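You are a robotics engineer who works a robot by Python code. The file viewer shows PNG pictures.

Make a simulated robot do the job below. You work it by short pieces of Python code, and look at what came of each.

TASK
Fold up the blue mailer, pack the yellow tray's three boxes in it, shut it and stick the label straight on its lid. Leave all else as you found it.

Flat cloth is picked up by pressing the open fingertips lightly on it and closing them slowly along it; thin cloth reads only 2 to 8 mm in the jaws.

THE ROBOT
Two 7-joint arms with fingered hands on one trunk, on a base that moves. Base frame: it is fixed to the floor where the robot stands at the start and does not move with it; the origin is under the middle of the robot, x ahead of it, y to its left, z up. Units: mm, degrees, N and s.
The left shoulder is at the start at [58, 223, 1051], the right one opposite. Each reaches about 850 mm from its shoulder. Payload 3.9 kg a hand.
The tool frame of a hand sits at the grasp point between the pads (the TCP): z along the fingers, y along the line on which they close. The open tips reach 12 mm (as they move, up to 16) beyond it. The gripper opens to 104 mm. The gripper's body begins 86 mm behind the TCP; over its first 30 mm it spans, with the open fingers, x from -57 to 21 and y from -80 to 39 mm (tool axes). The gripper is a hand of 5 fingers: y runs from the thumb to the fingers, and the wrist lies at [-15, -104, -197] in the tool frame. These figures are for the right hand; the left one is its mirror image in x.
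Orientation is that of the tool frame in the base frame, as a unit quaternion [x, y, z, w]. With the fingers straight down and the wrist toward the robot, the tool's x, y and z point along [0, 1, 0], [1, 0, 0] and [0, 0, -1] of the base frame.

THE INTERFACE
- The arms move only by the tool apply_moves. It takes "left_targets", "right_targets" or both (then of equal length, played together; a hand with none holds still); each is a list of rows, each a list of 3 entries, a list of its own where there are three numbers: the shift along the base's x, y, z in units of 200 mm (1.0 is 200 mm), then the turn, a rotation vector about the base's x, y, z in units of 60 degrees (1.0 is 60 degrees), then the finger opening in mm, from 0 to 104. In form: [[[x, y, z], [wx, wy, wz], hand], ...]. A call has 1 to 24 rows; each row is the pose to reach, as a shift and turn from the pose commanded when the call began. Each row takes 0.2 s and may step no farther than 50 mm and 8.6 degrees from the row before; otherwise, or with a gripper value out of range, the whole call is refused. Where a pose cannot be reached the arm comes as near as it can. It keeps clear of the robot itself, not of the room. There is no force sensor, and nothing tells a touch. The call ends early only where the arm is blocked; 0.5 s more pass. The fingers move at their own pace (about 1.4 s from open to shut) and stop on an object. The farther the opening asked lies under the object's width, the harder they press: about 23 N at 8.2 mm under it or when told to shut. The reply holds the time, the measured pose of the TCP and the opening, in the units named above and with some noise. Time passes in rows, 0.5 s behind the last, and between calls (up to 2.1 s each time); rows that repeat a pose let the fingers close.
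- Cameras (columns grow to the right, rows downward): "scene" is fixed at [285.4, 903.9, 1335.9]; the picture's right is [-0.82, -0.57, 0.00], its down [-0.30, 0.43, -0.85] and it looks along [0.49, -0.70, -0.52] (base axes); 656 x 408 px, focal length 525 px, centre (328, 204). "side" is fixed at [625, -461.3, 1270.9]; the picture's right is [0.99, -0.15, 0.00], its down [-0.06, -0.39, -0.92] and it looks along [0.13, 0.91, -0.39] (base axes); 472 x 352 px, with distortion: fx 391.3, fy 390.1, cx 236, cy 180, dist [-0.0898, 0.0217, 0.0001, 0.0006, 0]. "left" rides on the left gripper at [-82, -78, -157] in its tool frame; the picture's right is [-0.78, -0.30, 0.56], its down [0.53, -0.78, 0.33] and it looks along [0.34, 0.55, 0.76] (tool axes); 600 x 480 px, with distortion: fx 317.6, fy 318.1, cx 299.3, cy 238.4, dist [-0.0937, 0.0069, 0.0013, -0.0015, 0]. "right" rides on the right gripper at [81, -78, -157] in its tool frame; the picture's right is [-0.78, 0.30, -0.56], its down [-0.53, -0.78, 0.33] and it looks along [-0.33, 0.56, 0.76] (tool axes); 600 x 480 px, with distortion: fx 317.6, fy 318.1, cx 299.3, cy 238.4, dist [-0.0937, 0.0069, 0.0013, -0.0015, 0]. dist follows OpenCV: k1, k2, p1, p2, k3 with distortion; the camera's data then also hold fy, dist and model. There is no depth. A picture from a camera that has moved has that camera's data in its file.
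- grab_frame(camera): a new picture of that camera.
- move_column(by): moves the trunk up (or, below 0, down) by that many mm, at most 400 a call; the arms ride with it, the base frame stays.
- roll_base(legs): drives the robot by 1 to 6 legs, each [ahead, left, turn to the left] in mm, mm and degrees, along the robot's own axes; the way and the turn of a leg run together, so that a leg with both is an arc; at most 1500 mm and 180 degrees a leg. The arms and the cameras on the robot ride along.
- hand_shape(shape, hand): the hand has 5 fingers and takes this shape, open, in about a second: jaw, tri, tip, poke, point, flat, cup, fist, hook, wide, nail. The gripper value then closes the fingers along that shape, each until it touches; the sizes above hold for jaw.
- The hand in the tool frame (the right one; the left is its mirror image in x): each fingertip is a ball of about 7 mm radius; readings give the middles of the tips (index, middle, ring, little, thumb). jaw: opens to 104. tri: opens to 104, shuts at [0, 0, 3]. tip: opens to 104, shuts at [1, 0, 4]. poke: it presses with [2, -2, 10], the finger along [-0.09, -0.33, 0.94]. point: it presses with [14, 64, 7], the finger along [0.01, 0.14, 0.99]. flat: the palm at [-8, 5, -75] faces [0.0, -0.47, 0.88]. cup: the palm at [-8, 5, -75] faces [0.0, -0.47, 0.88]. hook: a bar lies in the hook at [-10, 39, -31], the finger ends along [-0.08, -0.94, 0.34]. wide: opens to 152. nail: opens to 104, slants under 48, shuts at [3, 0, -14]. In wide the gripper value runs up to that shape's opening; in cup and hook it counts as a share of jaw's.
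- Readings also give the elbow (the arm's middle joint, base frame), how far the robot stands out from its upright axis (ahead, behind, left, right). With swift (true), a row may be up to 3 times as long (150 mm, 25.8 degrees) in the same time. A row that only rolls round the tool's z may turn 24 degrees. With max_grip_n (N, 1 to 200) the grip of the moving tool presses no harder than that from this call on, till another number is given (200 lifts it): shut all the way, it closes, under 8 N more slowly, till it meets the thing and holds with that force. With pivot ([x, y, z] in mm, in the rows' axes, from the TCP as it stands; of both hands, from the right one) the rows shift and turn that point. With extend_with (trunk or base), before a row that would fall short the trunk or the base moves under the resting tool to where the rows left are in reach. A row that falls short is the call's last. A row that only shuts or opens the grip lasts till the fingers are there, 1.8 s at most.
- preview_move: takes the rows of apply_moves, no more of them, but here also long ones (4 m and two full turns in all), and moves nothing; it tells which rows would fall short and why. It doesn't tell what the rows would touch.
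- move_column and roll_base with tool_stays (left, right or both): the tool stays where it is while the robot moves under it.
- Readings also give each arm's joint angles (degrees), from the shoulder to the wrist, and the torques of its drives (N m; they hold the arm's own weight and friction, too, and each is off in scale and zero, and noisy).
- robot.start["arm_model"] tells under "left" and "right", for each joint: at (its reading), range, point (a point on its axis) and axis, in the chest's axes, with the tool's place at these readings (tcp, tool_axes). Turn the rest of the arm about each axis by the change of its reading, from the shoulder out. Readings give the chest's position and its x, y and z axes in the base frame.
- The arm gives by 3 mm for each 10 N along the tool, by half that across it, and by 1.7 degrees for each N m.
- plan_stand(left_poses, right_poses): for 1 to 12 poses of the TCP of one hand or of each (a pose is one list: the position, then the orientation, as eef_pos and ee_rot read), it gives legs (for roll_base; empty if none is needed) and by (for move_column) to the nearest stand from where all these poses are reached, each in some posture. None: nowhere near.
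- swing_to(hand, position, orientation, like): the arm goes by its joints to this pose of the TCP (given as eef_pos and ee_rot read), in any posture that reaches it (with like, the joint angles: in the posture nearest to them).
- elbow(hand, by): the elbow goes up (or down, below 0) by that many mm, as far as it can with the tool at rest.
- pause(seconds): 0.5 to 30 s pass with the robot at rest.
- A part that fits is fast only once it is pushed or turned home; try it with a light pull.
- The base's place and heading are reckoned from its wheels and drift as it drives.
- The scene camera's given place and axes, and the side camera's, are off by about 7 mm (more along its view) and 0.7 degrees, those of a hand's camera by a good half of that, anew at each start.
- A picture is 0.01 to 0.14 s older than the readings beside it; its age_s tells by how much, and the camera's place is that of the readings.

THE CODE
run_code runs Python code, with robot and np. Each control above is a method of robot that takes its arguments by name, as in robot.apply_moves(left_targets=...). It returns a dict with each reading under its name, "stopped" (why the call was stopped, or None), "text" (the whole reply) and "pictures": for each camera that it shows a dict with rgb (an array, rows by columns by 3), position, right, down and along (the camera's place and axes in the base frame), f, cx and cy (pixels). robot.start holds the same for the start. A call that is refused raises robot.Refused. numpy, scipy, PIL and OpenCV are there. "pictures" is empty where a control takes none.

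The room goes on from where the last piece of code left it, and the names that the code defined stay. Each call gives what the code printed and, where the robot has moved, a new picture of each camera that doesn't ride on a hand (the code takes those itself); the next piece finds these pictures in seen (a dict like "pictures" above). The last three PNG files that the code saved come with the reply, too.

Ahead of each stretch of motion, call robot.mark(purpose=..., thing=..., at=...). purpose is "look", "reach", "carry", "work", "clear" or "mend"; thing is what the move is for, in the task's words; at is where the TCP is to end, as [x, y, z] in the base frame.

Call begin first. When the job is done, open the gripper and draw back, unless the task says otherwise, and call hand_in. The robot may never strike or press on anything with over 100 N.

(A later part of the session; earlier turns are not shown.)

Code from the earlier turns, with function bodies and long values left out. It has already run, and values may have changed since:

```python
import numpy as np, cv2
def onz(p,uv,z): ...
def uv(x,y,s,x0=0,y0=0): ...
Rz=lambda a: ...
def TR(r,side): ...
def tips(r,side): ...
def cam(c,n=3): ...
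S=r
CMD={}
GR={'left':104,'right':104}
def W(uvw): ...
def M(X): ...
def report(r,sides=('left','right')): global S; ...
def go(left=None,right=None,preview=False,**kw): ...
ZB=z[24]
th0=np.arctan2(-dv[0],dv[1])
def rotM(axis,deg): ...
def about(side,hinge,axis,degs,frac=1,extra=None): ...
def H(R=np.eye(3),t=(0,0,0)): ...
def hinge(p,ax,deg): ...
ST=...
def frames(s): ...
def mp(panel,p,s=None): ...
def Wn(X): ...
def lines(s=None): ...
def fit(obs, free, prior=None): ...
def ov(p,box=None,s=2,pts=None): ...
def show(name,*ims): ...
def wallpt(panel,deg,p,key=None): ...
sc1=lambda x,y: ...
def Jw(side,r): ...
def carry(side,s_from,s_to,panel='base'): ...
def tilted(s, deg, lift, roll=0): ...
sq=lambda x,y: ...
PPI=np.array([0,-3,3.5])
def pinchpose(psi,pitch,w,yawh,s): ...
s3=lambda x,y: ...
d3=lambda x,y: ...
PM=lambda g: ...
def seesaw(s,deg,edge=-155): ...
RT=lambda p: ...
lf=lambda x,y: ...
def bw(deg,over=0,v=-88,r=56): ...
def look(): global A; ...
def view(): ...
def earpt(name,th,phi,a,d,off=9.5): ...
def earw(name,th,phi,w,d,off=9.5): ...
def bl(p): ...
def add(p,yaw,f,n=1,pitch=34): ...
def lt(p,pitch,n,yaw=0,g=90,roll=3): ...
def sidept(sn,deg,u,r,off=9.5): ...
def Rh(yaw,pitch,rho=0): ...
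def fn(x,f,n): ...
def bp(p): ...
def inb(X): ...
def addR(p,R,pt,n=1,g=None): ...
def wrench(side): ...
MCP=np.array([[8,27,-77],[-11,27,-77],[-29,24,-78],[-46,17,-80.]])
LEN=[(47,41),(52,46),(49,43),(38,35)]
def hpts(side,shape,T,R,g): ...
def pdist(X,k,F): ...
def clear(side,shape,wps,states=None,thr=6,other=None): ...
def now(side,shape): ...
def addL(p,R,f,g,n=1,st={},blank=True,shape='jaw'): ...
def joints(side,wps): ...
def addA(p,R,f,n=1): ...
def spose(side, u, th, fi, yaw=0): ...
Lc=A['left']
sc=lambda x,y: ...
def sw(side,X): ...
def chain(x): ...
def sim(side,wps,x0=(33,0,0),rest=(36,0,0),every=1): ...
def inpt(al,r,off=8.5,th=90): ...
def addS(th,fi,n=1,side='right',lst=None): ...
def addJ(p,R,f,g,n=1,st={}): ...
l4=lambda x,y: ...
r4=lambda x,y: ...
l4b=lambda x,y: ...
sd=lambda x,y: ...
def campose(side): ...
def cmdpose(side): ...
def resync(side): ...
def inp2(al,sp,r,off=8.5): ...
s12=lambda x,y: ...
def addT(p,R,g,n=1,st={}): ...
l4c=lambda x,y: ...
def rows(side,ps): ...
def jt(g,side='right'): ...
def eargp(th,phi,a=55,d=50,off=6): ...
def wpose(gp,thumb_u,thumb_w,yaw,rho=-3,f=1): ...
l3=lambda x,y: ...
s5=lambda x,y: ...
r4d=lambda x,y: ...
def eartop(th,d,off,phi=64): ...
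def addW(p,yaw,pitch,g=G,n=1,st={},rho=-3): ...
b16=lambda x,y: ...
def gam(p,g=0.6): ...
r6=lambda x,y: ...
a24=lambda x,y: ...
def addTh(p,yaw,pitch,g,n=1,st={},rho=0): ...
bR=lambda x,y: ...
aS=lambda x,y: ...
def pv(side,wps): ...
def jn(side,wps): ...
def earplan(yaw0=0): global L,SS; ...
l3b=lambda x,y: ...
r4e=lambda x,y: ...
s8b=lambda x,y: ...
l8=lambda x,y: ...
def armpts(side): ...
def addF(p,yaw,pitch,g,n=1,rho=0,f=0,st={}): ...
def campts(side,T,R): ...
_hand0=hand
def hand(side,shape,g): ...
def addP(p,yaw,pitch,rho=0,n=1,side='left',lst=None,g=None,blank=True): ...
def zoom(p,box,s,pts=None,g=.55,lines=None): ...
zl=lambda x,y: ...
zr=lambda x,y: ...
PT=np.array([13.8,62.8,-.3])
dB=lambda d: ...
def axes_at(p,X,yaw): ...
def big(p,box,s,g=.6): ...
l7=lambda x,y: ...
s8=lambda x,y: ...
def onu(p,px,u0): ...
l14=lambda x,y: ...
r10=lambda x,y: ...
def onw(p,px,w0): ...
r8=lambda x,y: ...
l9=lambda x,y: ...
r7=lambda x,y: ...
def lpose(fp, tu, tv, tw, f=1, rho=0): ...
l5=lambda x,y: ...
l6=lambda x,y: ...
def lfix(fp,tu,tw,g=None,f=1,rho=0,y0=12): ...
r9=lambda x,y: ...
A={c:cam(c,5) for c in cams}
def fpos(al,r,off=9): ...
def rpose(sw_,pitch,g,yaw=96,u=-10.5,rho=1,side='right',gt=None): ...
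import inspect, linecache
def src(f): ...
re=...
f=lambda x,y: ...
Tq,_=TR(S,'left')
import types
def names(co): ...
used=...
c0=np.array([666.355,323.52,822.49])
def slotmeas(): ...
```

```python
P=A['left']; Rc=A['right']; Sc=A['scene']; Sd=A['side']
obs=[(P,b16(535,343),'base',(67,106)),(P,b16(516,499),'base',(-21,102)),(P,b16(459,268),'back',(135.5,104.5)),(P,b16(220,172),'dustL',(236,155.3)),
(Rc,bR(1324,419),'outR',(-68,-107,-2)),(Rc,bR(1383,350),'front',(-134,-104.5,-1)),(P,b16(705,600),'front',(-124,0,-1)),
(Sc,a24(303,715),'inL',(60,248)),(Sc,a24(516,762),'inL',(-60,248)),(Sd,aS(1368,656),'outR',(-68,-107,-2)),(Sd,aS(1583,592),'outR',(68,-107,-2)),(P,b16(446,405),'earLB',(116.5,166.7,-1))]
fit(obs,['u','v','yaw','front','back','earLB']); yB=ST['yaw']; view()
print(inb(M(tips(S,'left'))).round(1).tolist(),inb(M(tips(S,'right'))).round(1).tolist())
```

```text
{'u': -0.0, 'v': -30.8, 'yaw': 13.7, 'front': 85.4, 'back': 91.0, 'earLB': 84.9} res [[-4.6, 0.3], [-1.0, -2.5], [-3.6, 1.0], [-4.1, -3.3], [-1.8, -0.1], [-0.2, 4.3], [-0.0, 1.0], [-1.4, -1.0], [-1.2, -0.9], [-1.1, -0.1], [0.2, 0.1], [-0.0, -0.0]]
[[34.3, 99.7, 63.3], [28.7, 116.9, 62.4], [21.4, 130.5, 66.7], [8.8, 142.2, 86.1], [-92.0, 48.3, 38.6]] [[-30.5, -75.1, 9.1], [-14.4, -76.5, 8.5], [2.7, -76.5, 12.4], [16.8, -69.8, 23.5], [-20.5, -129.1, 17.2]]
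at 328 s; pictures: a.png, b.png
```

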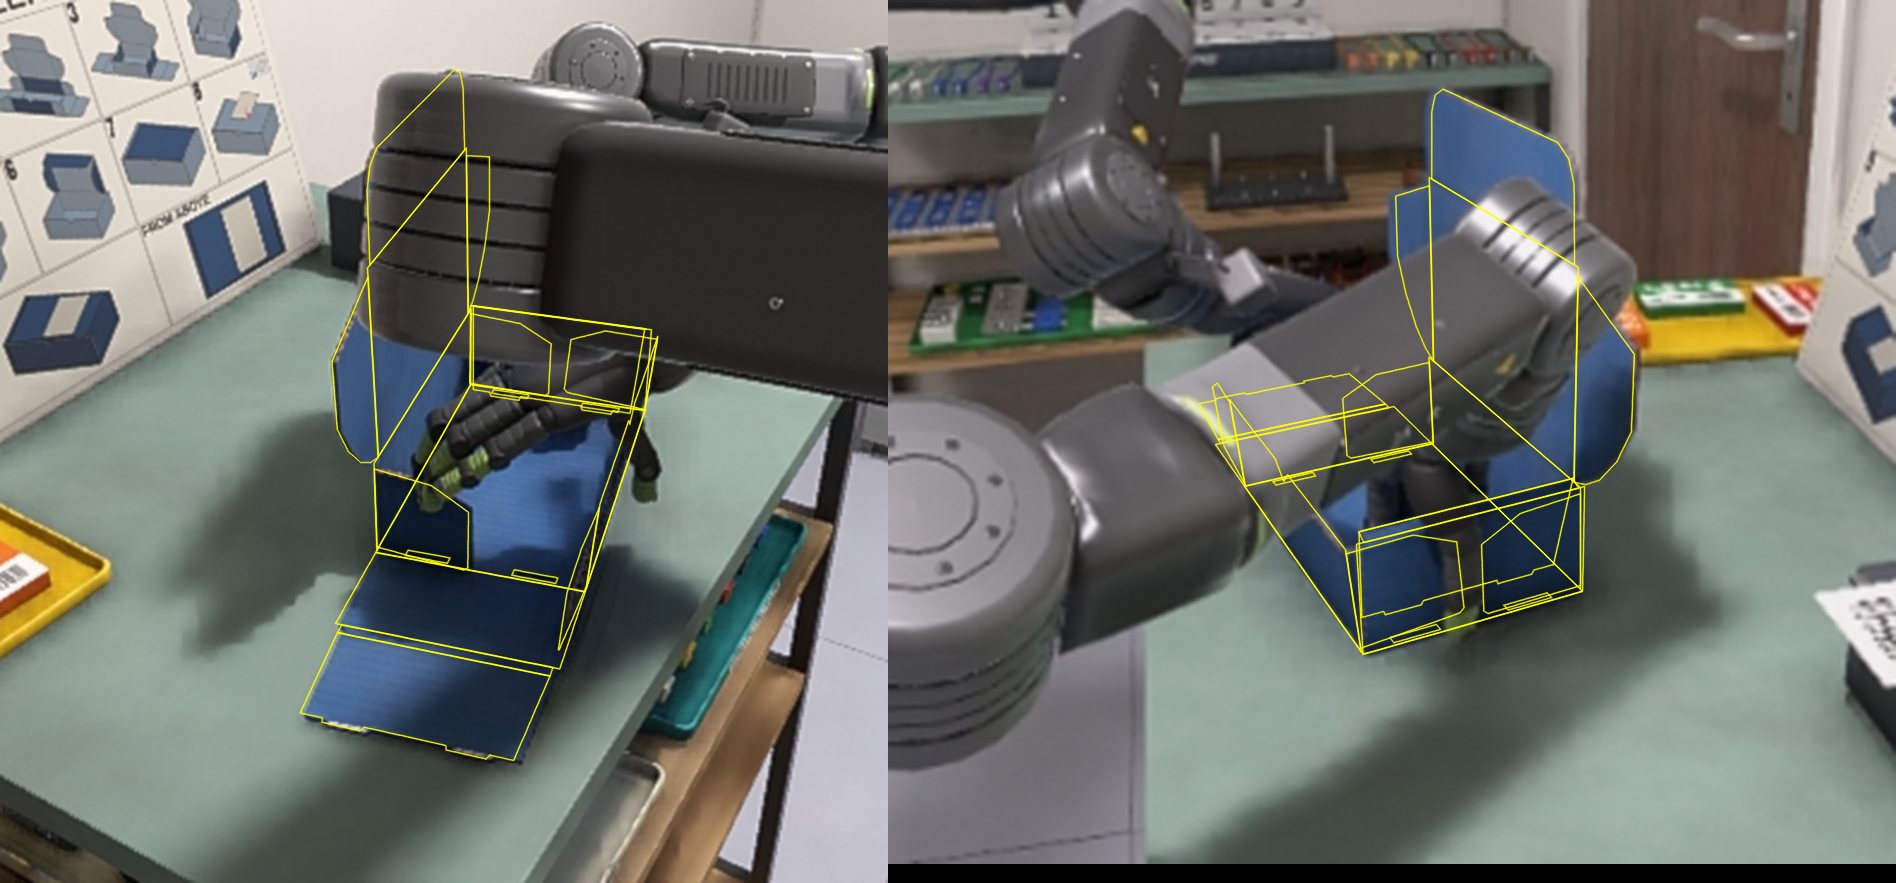

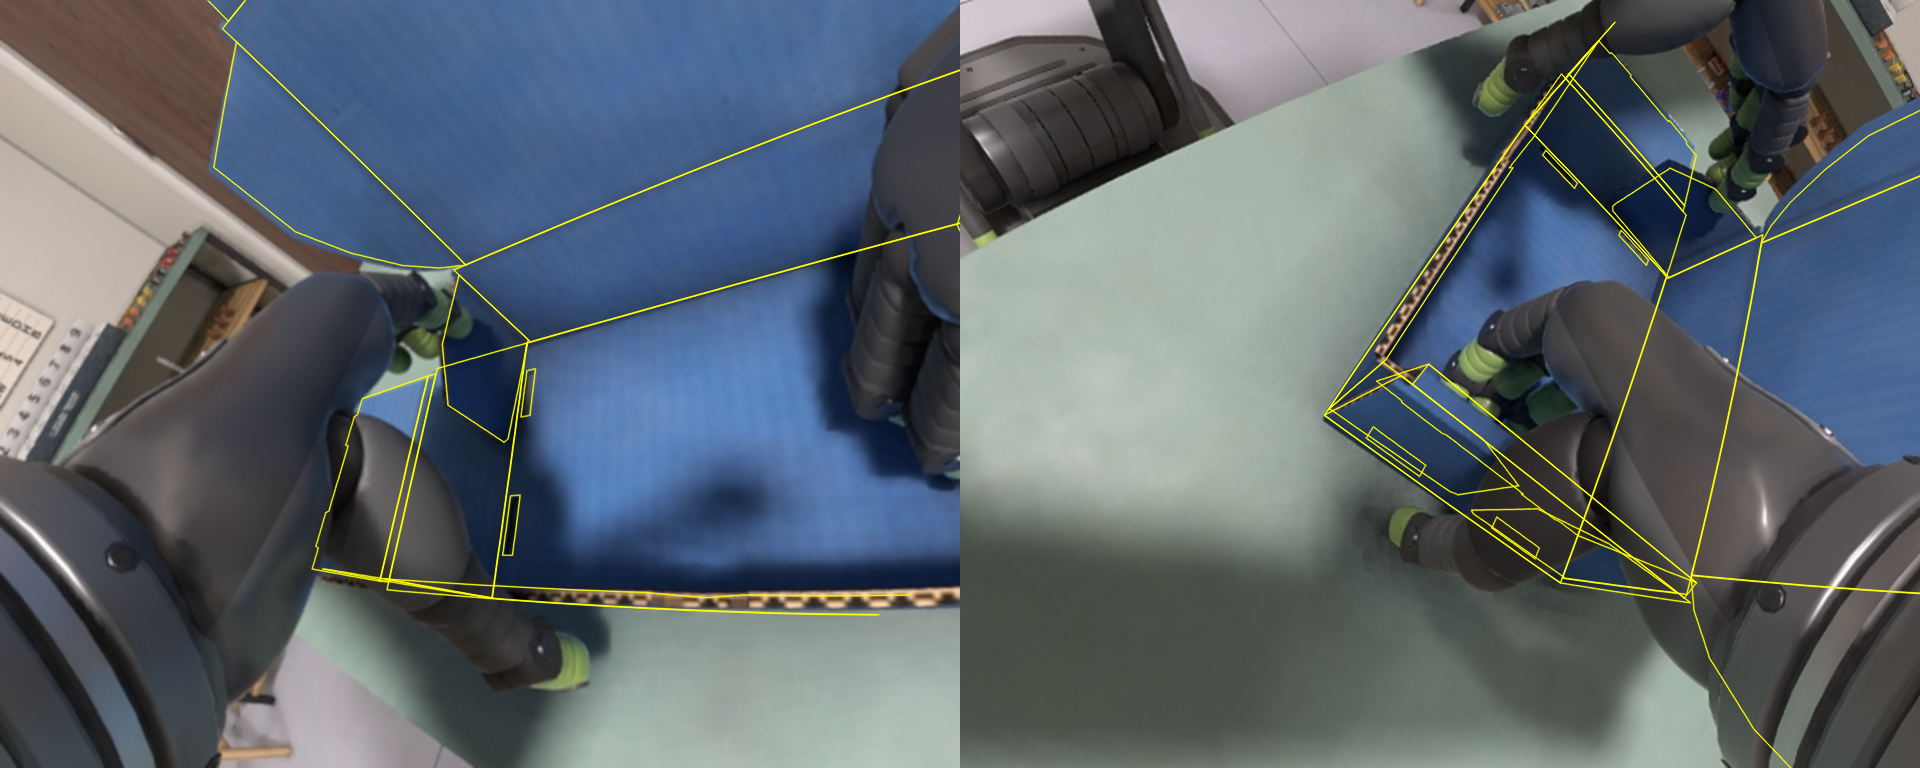

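```python
ST.update(spR=70,inR=93)
Rr=[rpose(fpos(163,54),-2,38,u=-16)+(1,),rpose(fpos(164,47),6,34,u=-8)+(1,),rpose(fpos(168,46),12,26,u=-2,yaw=95)+(1,),rpose(fpos(175,46),15,16,u=0,yaw=95)+(1,),rpose([12.0,25],15,0,gt=5,u=0,yaw=95)+(2,),(None,None,0,2)]
clear('right','jaw',Rr[:5],None,thr=8,other=armpts('left')); go(right=Rr,preview=True)
```

```text
g 38 f [30.1 23. ] tips [[29.2, 24.3], [31.0, 23.7], [33.8, 27.3], [-22.8, 27.1]]
g 34 f [27.3 29.3] tips [[26.4, 30.6], [28.2, 30.0], [30.5, 33.8], [-21.5, 26.4]]
g 26 f [24.1 28.9] tips [[23.3, 30.1], [24.8, 29.6], [26.4, 33.4], [-16.3, 22.5]]
g 16 f [18.7 27. ] tips [[17.9, 28.2], [19.4, 27.7], [20.8, 31.6], [-11.7, 21.0]]
g 0 f [12. 25.] tips [[11.3, 26.2], [12.7, 25.8], [14.1, 29.7], [-7.7, 21.9]]
0 wp 0 {'base': (2.6, 'm2'), 'inR': (-6.2, 'i2'), 'table': (4.6, 'm2')}
1 wp 1 {'inR': (-2.3, 'i2')}
2 wp 2 {'inR': (-5.4, 'i2'), 'outR': (6.8, 't2'), 'dustR': (7.9, 'palm')}
3 wp 3 {'outR': (2.2, 't2'), 'inR': (-8.1, 'i2'), 'dustR': (5.9, 'palm'), 'earRF': (6.5, 't2'), 'earRB': (5.7, 't2')}
4 wp 4 {'earRF': (3.5, 't2'), 'earRB': (3.1, 't2'), 'outR': (-1.0, 't2'), 'spR': (5.4, 'i1'), 'inR': (-8.0, 'r2'), 'dustR': (6.0, 'palm')}
5 wp 4 {'earRF': (-0.6, 'i2'), 'earRB': (0.8, 'm2'), 'outR': (-4.2, 't2'), 'spR': (2.1, 'i1'), 'inR': (-8.4, 'r2'), 'dustR': (6.2, 'palm')}
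8 rows: every row is in reach
right fingertips at the last pose, as now bent (base frame): [[684.0, 216.0, 853.0], [700.0, 223.0, 852.0], [716.0, 225.0, 855.0], [730.0, 231.0, 867.0], [711.0, 170.0, 839.0]]
at 328 s; pictures: scene, side
```

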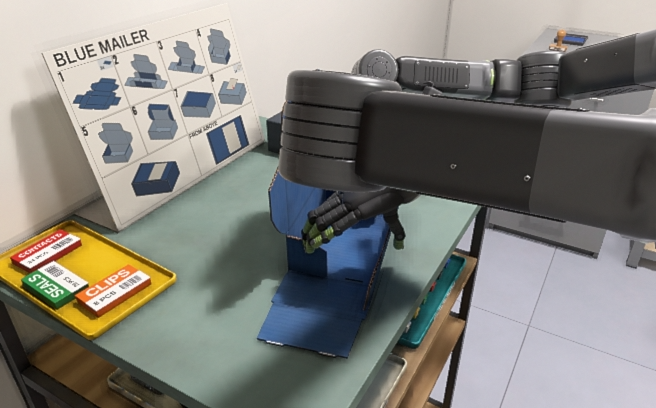

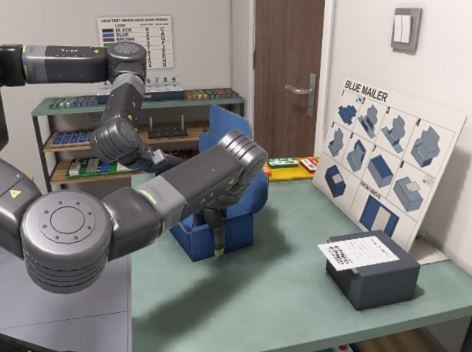

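```python
T0=M(CMD['left'][0]); R0=CMD['left'][1]
up=[(T0+dB([-6,4,18]),None,125,1),(T0+dB([-14,4,52]),None,104,1)]
clear('left','jaw',up,None,thr=8)
sv=(CMD['left'],GR['left']); CMD['left']=(W(up[-1][0]),R0); GR['left']=104
print('finger at',inb(up[-1][0]+Rz(th0).T@R0@(PT*[-1,1,1])))
L=[];SS=[]
addP([-5,55,108],-15,2,n=1); addP([-22,10,104],-55,0,n=1); addP([-28,-12,78],-88,-3,n=1); addP([-28,-14,12],-90,-4,n=2); addP([-28,-14,-4],-90,-4,n=2)
clear('left','point',L,None,thr=14,other=armpts('right'))
Lsave=L; CMD['left'],GR['left']=sv
joints('left',up+L); go(left=up+L,preview=True)
```

```text
0 wp 0 {'earLB': (2.4, 'i2')}
1 wp 1 {}
finger at [[ 19.87  94.49 111.39]]
0 wp 0 {}
1 wp 0 {}
2 wp 0 {}
3 wp 0 {}
4 wp 0 {}
5 wp 1 {}
6 wp 1 {}
7 wp 1 {}
8 wp 1 {}
9 wp 1 {}
10 wp 2 {}
11 wp 2 {}
12 wp 2 {}
13 wp 2 {}
14 wp 3 {}
15 wp 3 {'base': (5.0, 'i2'), 'table': (7.0, 'i2')}
16 wp 4 {'base': (-3.0, 'i2'), 'table': (-1.0, 'i2')}
17 wp 4 {'base': (-7.7, 'i2'), 'table': (-7.0, 'i2')}
0 [96, 6, -114, 108, 57, -104, 143] 0.0 [-134.  239.  363.]
1 [105, 5, -115, 111, 65, -102, 145] 0.0 [-139.  231.  410.]
2 [103, 9, -113, 115, 60, -101, 138] 0.0 [-139.  254.  402.]
3 [101, 13, -110, 119, 54, -99, 130] 0.0 [-141.  279.  390.]
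4 [98, 18, -107, 122, 50, -96, 121] 0.0 [-145.  305.  375.]
5 [95, 23, -104, 124, 47, -93, 112] 0.0 [-151.  330.  358.]
6 [92, 27, -99, 126, 45, -89, 101] 0.0 [-160.  352.  341.]
7 [88, 30, -95, 126, 43, -85, 90] 0.0 [-168.  368.  322.]
8 [84, 32, -91, 125, 44, -81, 79] 0.0 [-177.  381.  305.]
9 [80, 34, -87, 124, 45, -76, 67] 0.0 [-185.  391.  291.]
10 [78, 36, -83, 122, 49, -72, 55] 0.0 [-192.  397.  280.]
11 [75, 36, -80, 119, 54, -68, 43] 0.0 [-196.  400.  272.]
12 [73, 36, -77, 115, 59, -65, 30] 0.0 [-197.  397.  263.]
13 [72, 34, -75, 110, 66, -64, 16] 0.0 [-196.  392.  256.]
14 [71, 33, -74, 104, 72, -64, 2] 0.0 [-192.  383.  250.]
15 [71, 30, -73, 99, 79, -65, -11] 0.0 [-187.  371.  247.]
16 [67, 29, -72, 96, 76, -64, -14] 0.0 [-192.  365.  226.]
17 [63, 28, -72, 93, 74, -63, -18] 0.0 [-198.  358.  206.]
18 [61, 27, -71, 92, 73, -63, -19] 0.0 [-201.  356.  200.]
19 [60, 27, -71, 92, 72, -62, -20] 0.0 [-203.  355.  194.]
20 rows: every row is in reach
left fingertips at the last pose, as now bent (base frame): [[655.0, 267.0, 821.0], [673.0, 272.0, 820.0], [687.0, 276.0, 824.0], [702.0, 283.0, 844.0], [617.0, 400.0, 832.0]]
at 328 s; pictures: scene, side
```

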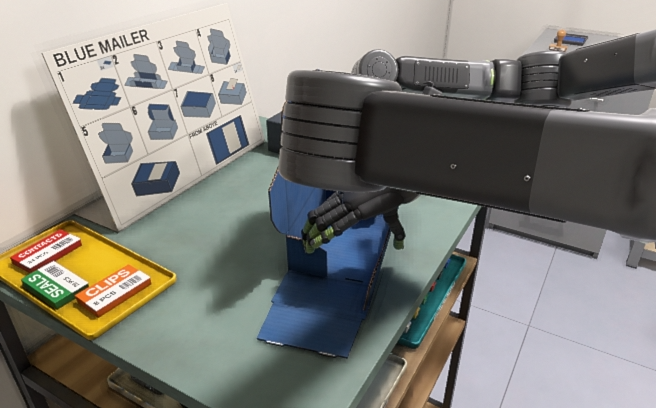

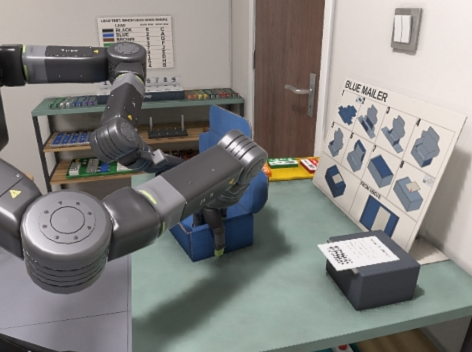

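```python
up=[(T0+dB([-3,0,20]),None,125,1),(T0+dB([-14,4,52]),None,104,1)]
robot.mark(purpose='clear',thing='blue mailer: left back ear',at=W(up[-1][0]).tolist())
r=go(left=up)
r=robot.hand_shape(shape='point',hand='left'); report(r,('left',)); GR['left']=104
L=Lsave
robot.mark(purpose='mend',thing='blue mailer: hold its floor while the right hand grips anew',at=W(L[-1][0]).tolist())
r=go(left=L); wrench('left'); wrench('right')
ST['earLB']=50; look()
```

```text
left tcp [-59.43  36.87 101.11] err [ 0.6  -1.39  1.78] 0.4deg g 103.2 q [  98.    7. -108.  111.   60. -109.  141.] tq [16.21, -0.52, 6.32, -0.25, -0.33, -0.73, -0.16]
   tips [[-13.1, 66.1, 107.1], [-20.6, 81.9, 107.3], [-29.7, 94.2, 112.3], [-45.2, 103.5, 129.5], [-105.5, 0.4, 87.7]]
right tcp [   1.75 -135.06   16.71] err [0.02 1.36 5.5 ] 0.5deg g 36.0 q [ 61.  30. -59.  77.  87. -88. -70.] tq [11.45, 2.98, 2.98, 2.38, -0.4, -0.1, 0.05]
   tips [[-11.5, -112.2, 8.3], [4.4, -107.9, 8.5], [20.0, -103.3, 12.7], [32.2, -93.4, 23.8], [10.0, -159.8, 17.2]]
  >> left joints allow a turn about the tool's z of: [110.0, -40.0]
left tcp [-59.63  36.89 101.11] err [ 0.4  -1.37  1.78] 0.4deg g 0.0 q [  98.    7. -108.  111.   60. -109.  141.] tq [16.73, -0.27, 6.08, -0.41, -0.39, -0.61, -0.19]
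   tips [[-0.2, 66.9, 115.3], [-79.0, 33.0, 153.7], [-91.8, 43.5, 155.1], [-99.9, 53.1, 160.0], [-27.6, 40.6, 133.7]]
left tcp [-26.84  13.01   8.11] err [-1.49 -0.05  8.03] 1.7deg g 0.0 q [  94.   26. -117.   93.  101.  -30.  -17.] tq [12.37, -1.6, 2.78, -0.34, -0.21, -0.09, -0.3]
   tips [[-26.2, -50.7, 4.5], [-18.4, 19.2, 66.5], [-4.3, 25.3, 71.1], [7.8, 28.1, 75.0], [-35.2, -22.7, 33.7]]
right tcp [   1.99 -132.27   15.61] err [0.26 4.15 4.4 ] 0.4deg g 35.5 q [ 61.  30. -59.  77.  87. -87. -70.] tq [12.9, 3.54, 2.96, 3.52, -0.28, -0.26, 0.04]
   tips [[-11.0, -111.3, 7.3], [4.6, -105.2, 7.4], [20.3, -100.5, 11.5], [32.4, -90.6, 22.6], [10.2, -157.1, 16.2]]
  >> left joints allow a turn about the tool's z of: [150.0, 0.0]
left rot [-1.65 -0.09  0.17] M [-0.97 -0.05  0.1 ] F [-10.3   0.7  26.9]
right rot [ 0.32 -0.15  0.19] M [ 0.19 -0.09  0.11] F [ 2.3 25.2 13. ]
at 335 s; pictures: scene, side, a.png, b.png
```

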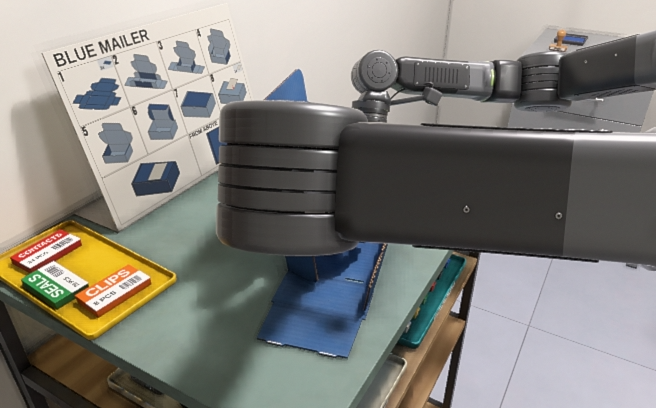

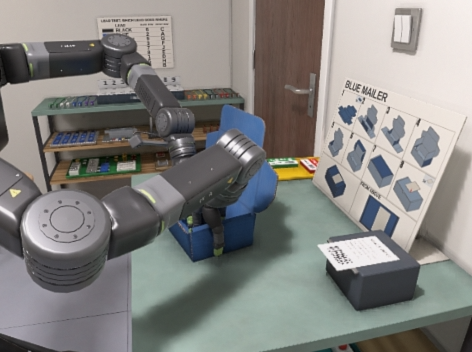

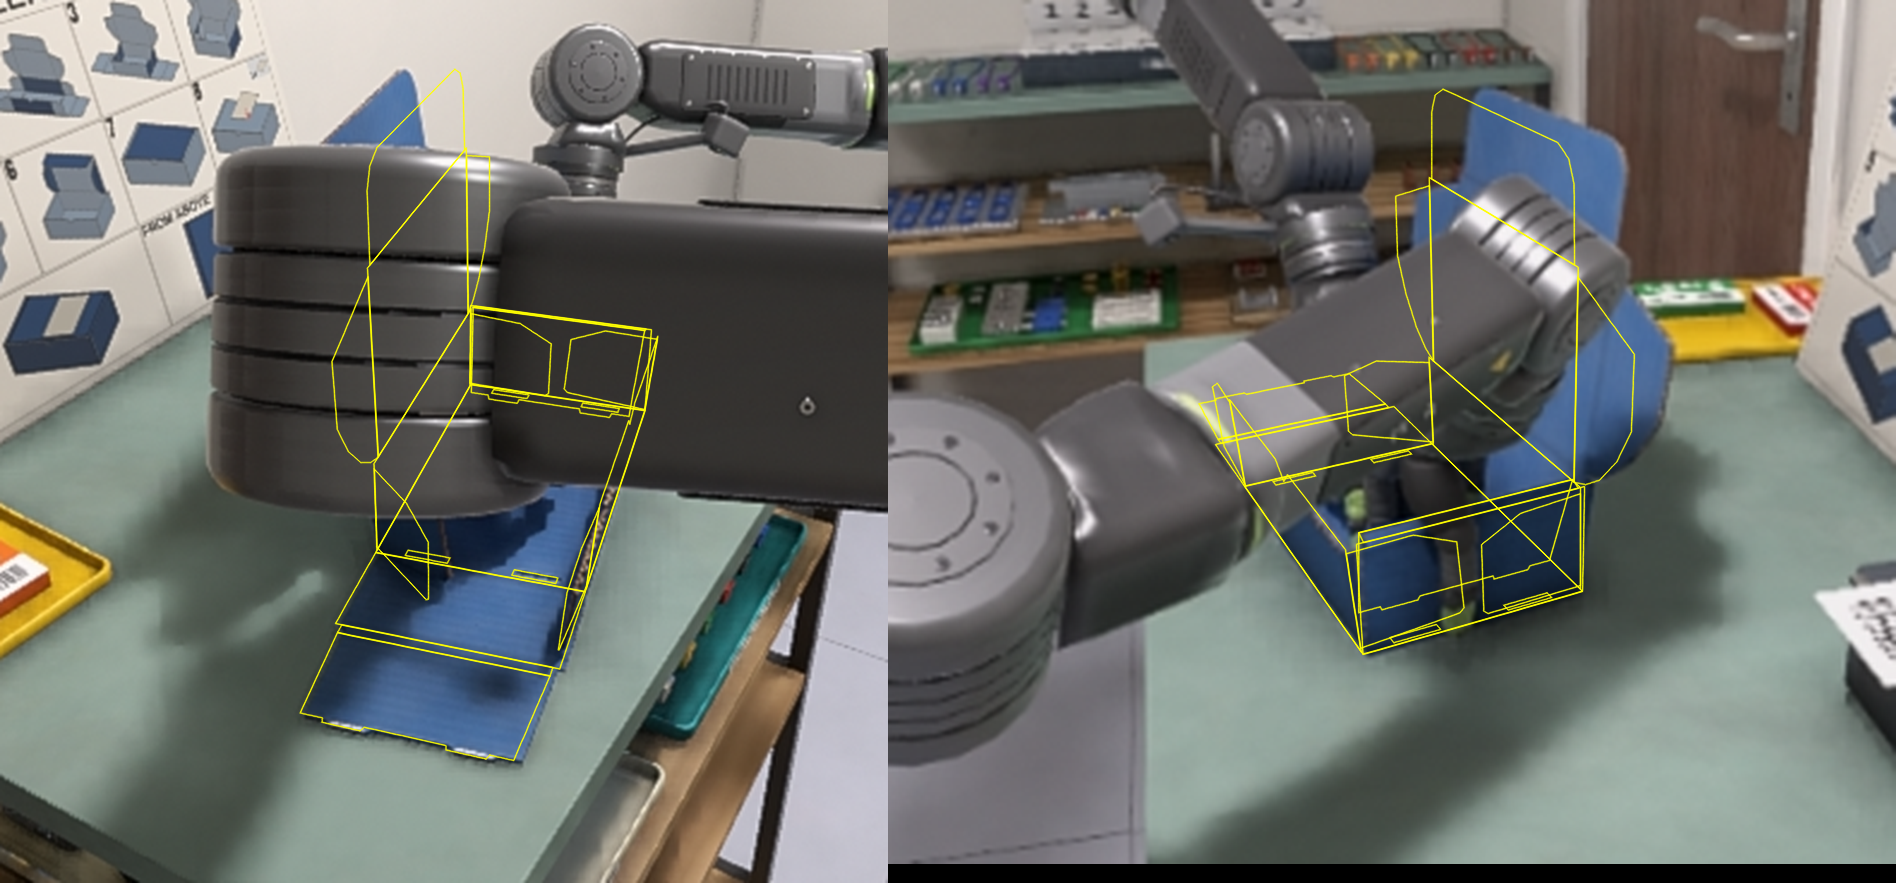

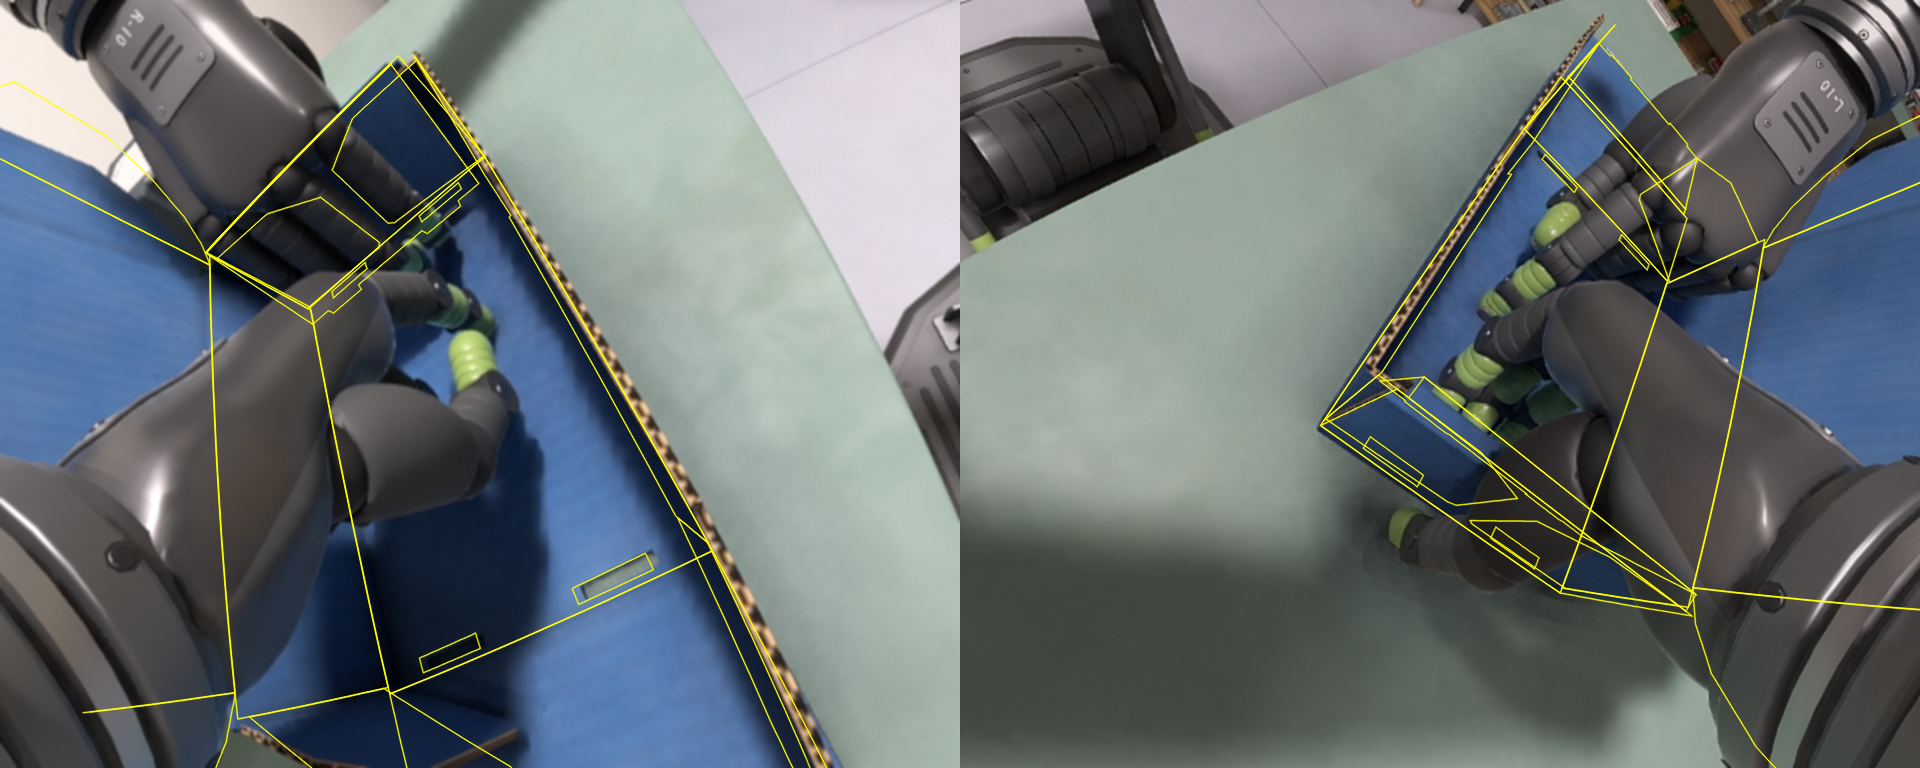

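```python
P=cam('left',10)
show('c.png',big(P,(200,20,340,180),6,.4),big(P,(340,320,460,400),7,.6))
print(inb(M(P['position'])))
```

```text
[[-89.29 122.8  170.27]]
at 335 s; pictures: c.png
```

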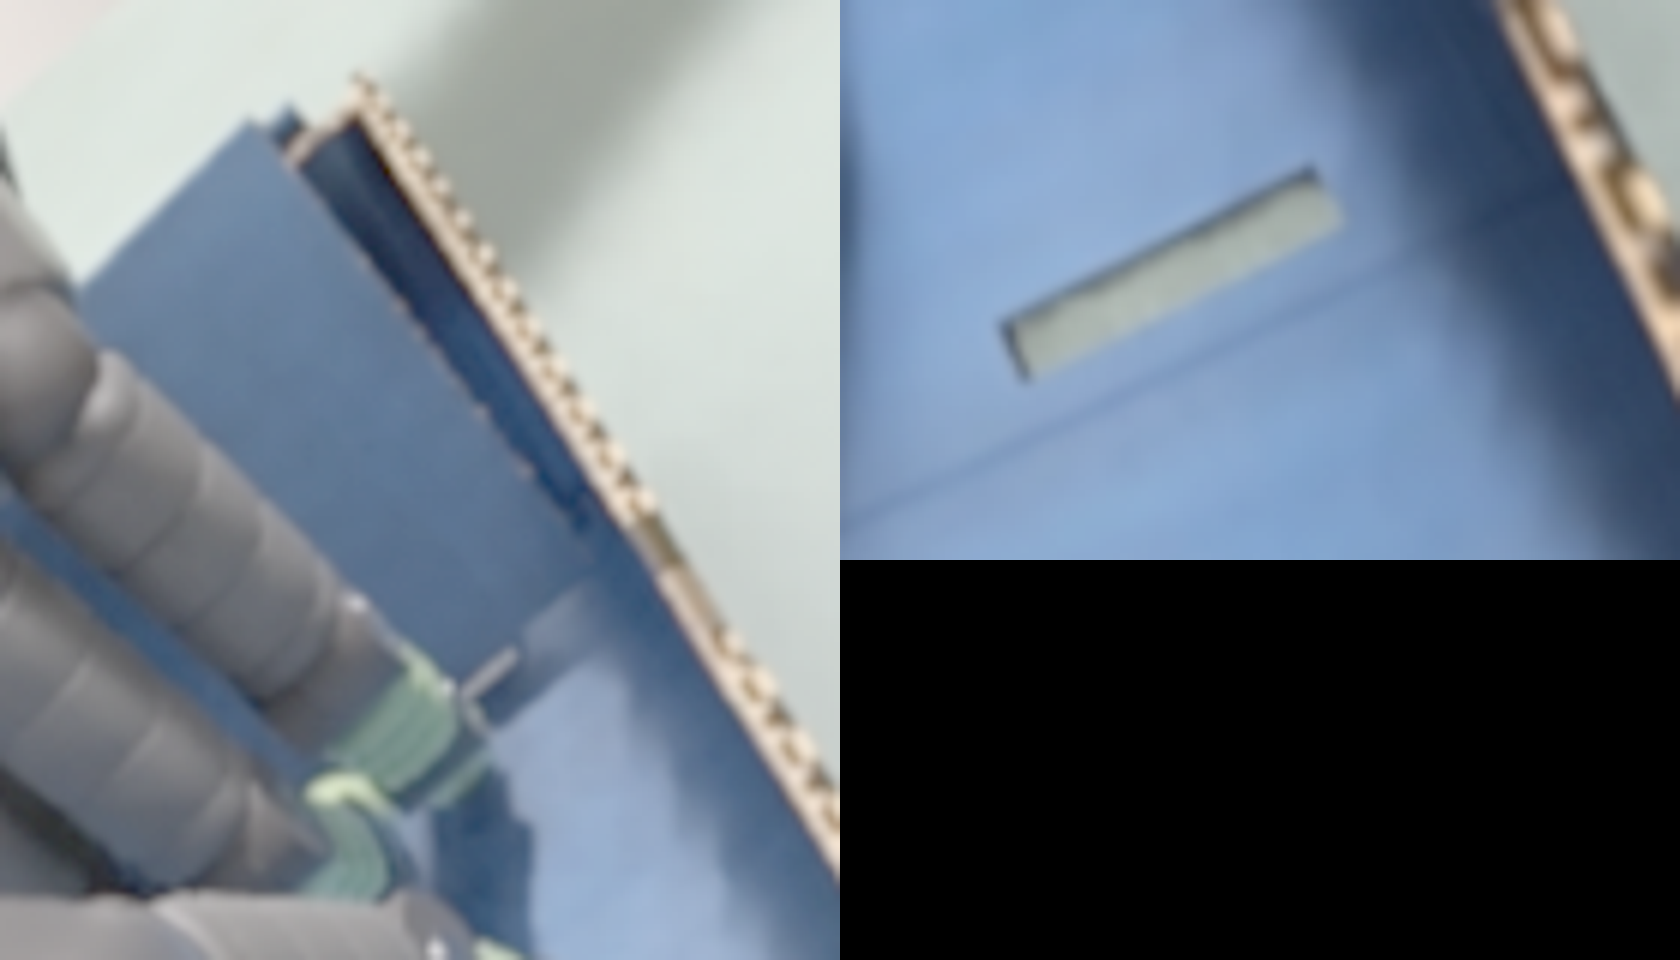

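```python
ST.update(back=84.5,front=83,earLB=62)
Rr=[rpose(fpos(163,56),-4,38,u=-18)+(1,),rpose(fpos(164,50),3,34,u=-8)+(1,),rpose(fpos(168,48),9,26,u=-1,yaw=95)+(1,),rpose(fpos(175,48),12,16,u=1,yaw=95)+(1,),rpose([12.0,24],12,0,gt=5,u=1,yaw=95)+(2,),(None,None,0,2)]
robot.mark(purpose='mend',thing='blue mailer: press the right inner wall out against the ears',at=W(Rr[-2][0]).tolist())
r=go(right=Rr,max_grip_n=11); print(S['right_fingertips']); print(sw('right',M(tips(S,'right'))).round(1).tolist()); wrench('left'); wrench('right')
P0_=P; P=cam('left',10); Rc=cam('right',8)
show('c.png',big(P,(220,20,340,160),7,.4),big(Rc,(235,180,325,260),10,.5))
```

```text
g 38 f [30.7 21.1] tips [[29.8, 22.4], [31.6, 21.7], [34.5, 25.4], [-22.1, 27.0]]
g 34 f [28.1 26.4] tips [[27.2, 27.7], [29.0, 27.1], [31.5, 30.9], [-20.9, 26.1]]
g 26 f [24.5 26.9] tips [[23.7, 28.2], [25.2, 27.6], [27.0, 31.5], [-16.3, 22.7]]
g 16 f [18.8 25. ] tips [[18.1, 26.2], [19.6, 25.7], [21.2, 29.6], [-11.8, 20.6]]
g 0 f [12. 24.] tips [[11.3, 25.2], [12.7, 24.8], [14.3, 28.7], [-7.9, 21.9]]
left tcp [-25.94   9.52   7.71] err [-0.58 -3.54  7.63] 1.9deg g 0.0 q [  94.   26. -117.   93.  101.  -30.  -17.] tq [13.12, 0.07, 1.55, -0.62, -0.42, -0.94, -0.37]
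   tips [[-24.6, -54.9, 5.8], [-17.4, 16.0, 66.0], [-3.3, 22.1, 70.6], [8.8, 24.9, 74.5], [-34.2, -26.1, 33.4]]
right tcp [  24.86 -134.73   26.91] err [ 0.44 -1.46  0.95] 0.4deg g 21.2 q [ 60.  26. -50.  58. 102. -92. -86.] tq [16.26, 0.86, 4.22, 5.39, 1.66, 0.08, 0.16]
   tips [[14.0, -119.5, 27.8], [30.3, -115.1, 27.4], [45.1, -108.0, 30.5], [61.8, -108.2, 40.9], [28.9, -146.2, 22.6]]
  >> right joints allow a turn about the tool's z of: [240.0, -80.0]
[[5.5, 17.7, 2.9], [-11.4, 16.7, 2.7], [-27.6, 19.4, -0.2], [-43.1, 16.2, -11.9], [-0.3, -12.8, 1.7]]
[[17.6, 28.8], [18.0, 28.4], [21.4, 31.5], [17.2, 41.9], [-11.9, 23.6]]
left rot [-1.89  0.    0.18] M [-1.11  0.    0.1 ] F [ -4.3 -22.7  25.1]
right rot [-0.21  0.24 -0.16] M [-0.12  0.14 -0.09] F [ 2.6 -8.9  2.3]
at 337 s; pictures: scene, side, c.png
```

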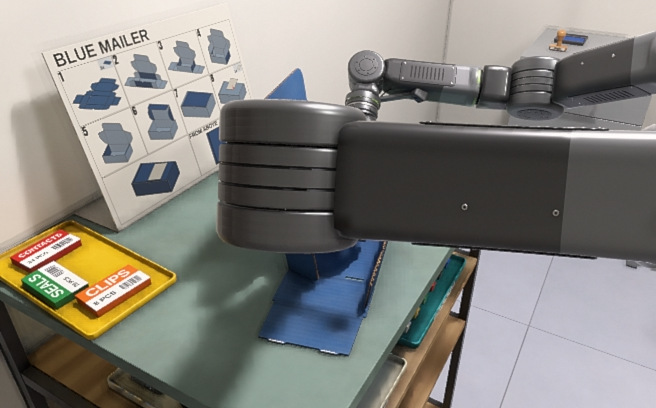

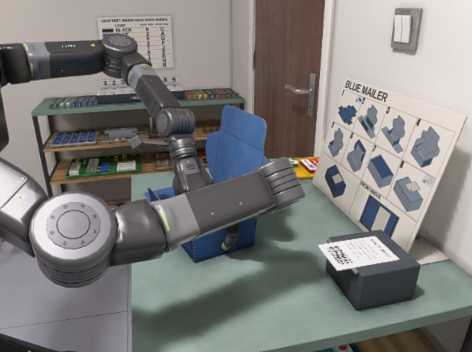

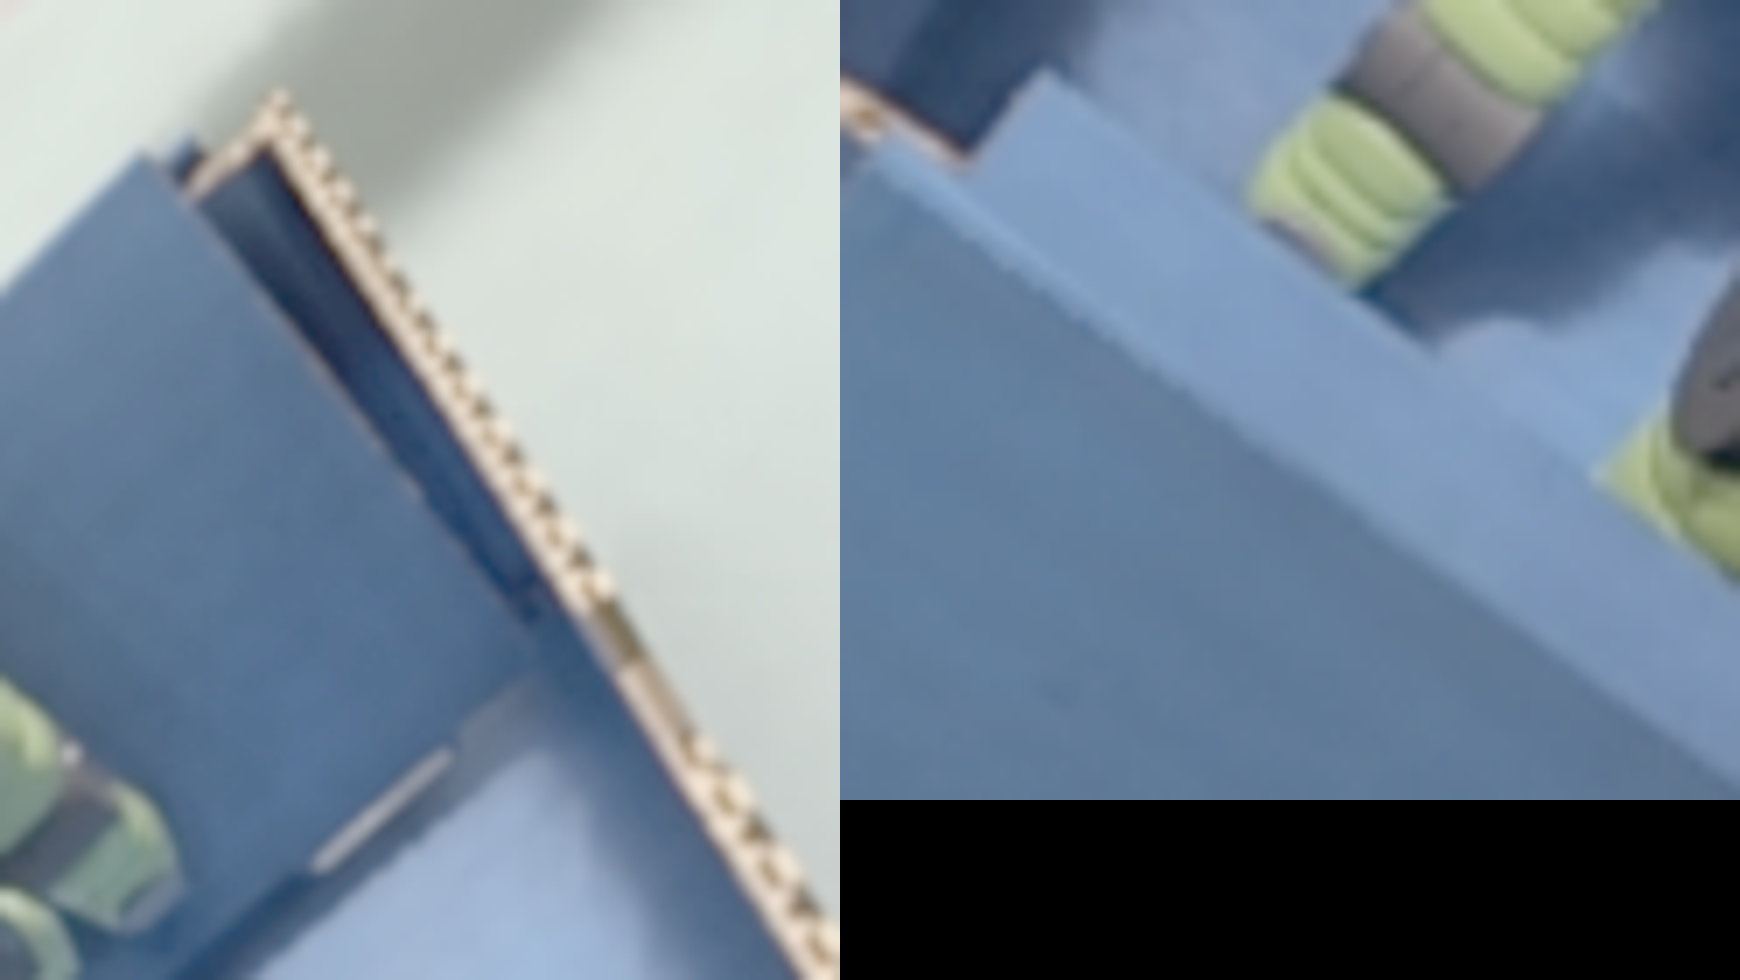

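```python
P=cam('left',16)
show('c.png',zoom(P,(250,100,310,160),15,g=.6),zoom(P,(350,330,420,390),15,g=.7))
show('d.png',zoom(P,(225,25,275,65),22,g=.5))
```

```text
at 337 s; pictures: c.png, d.png
```

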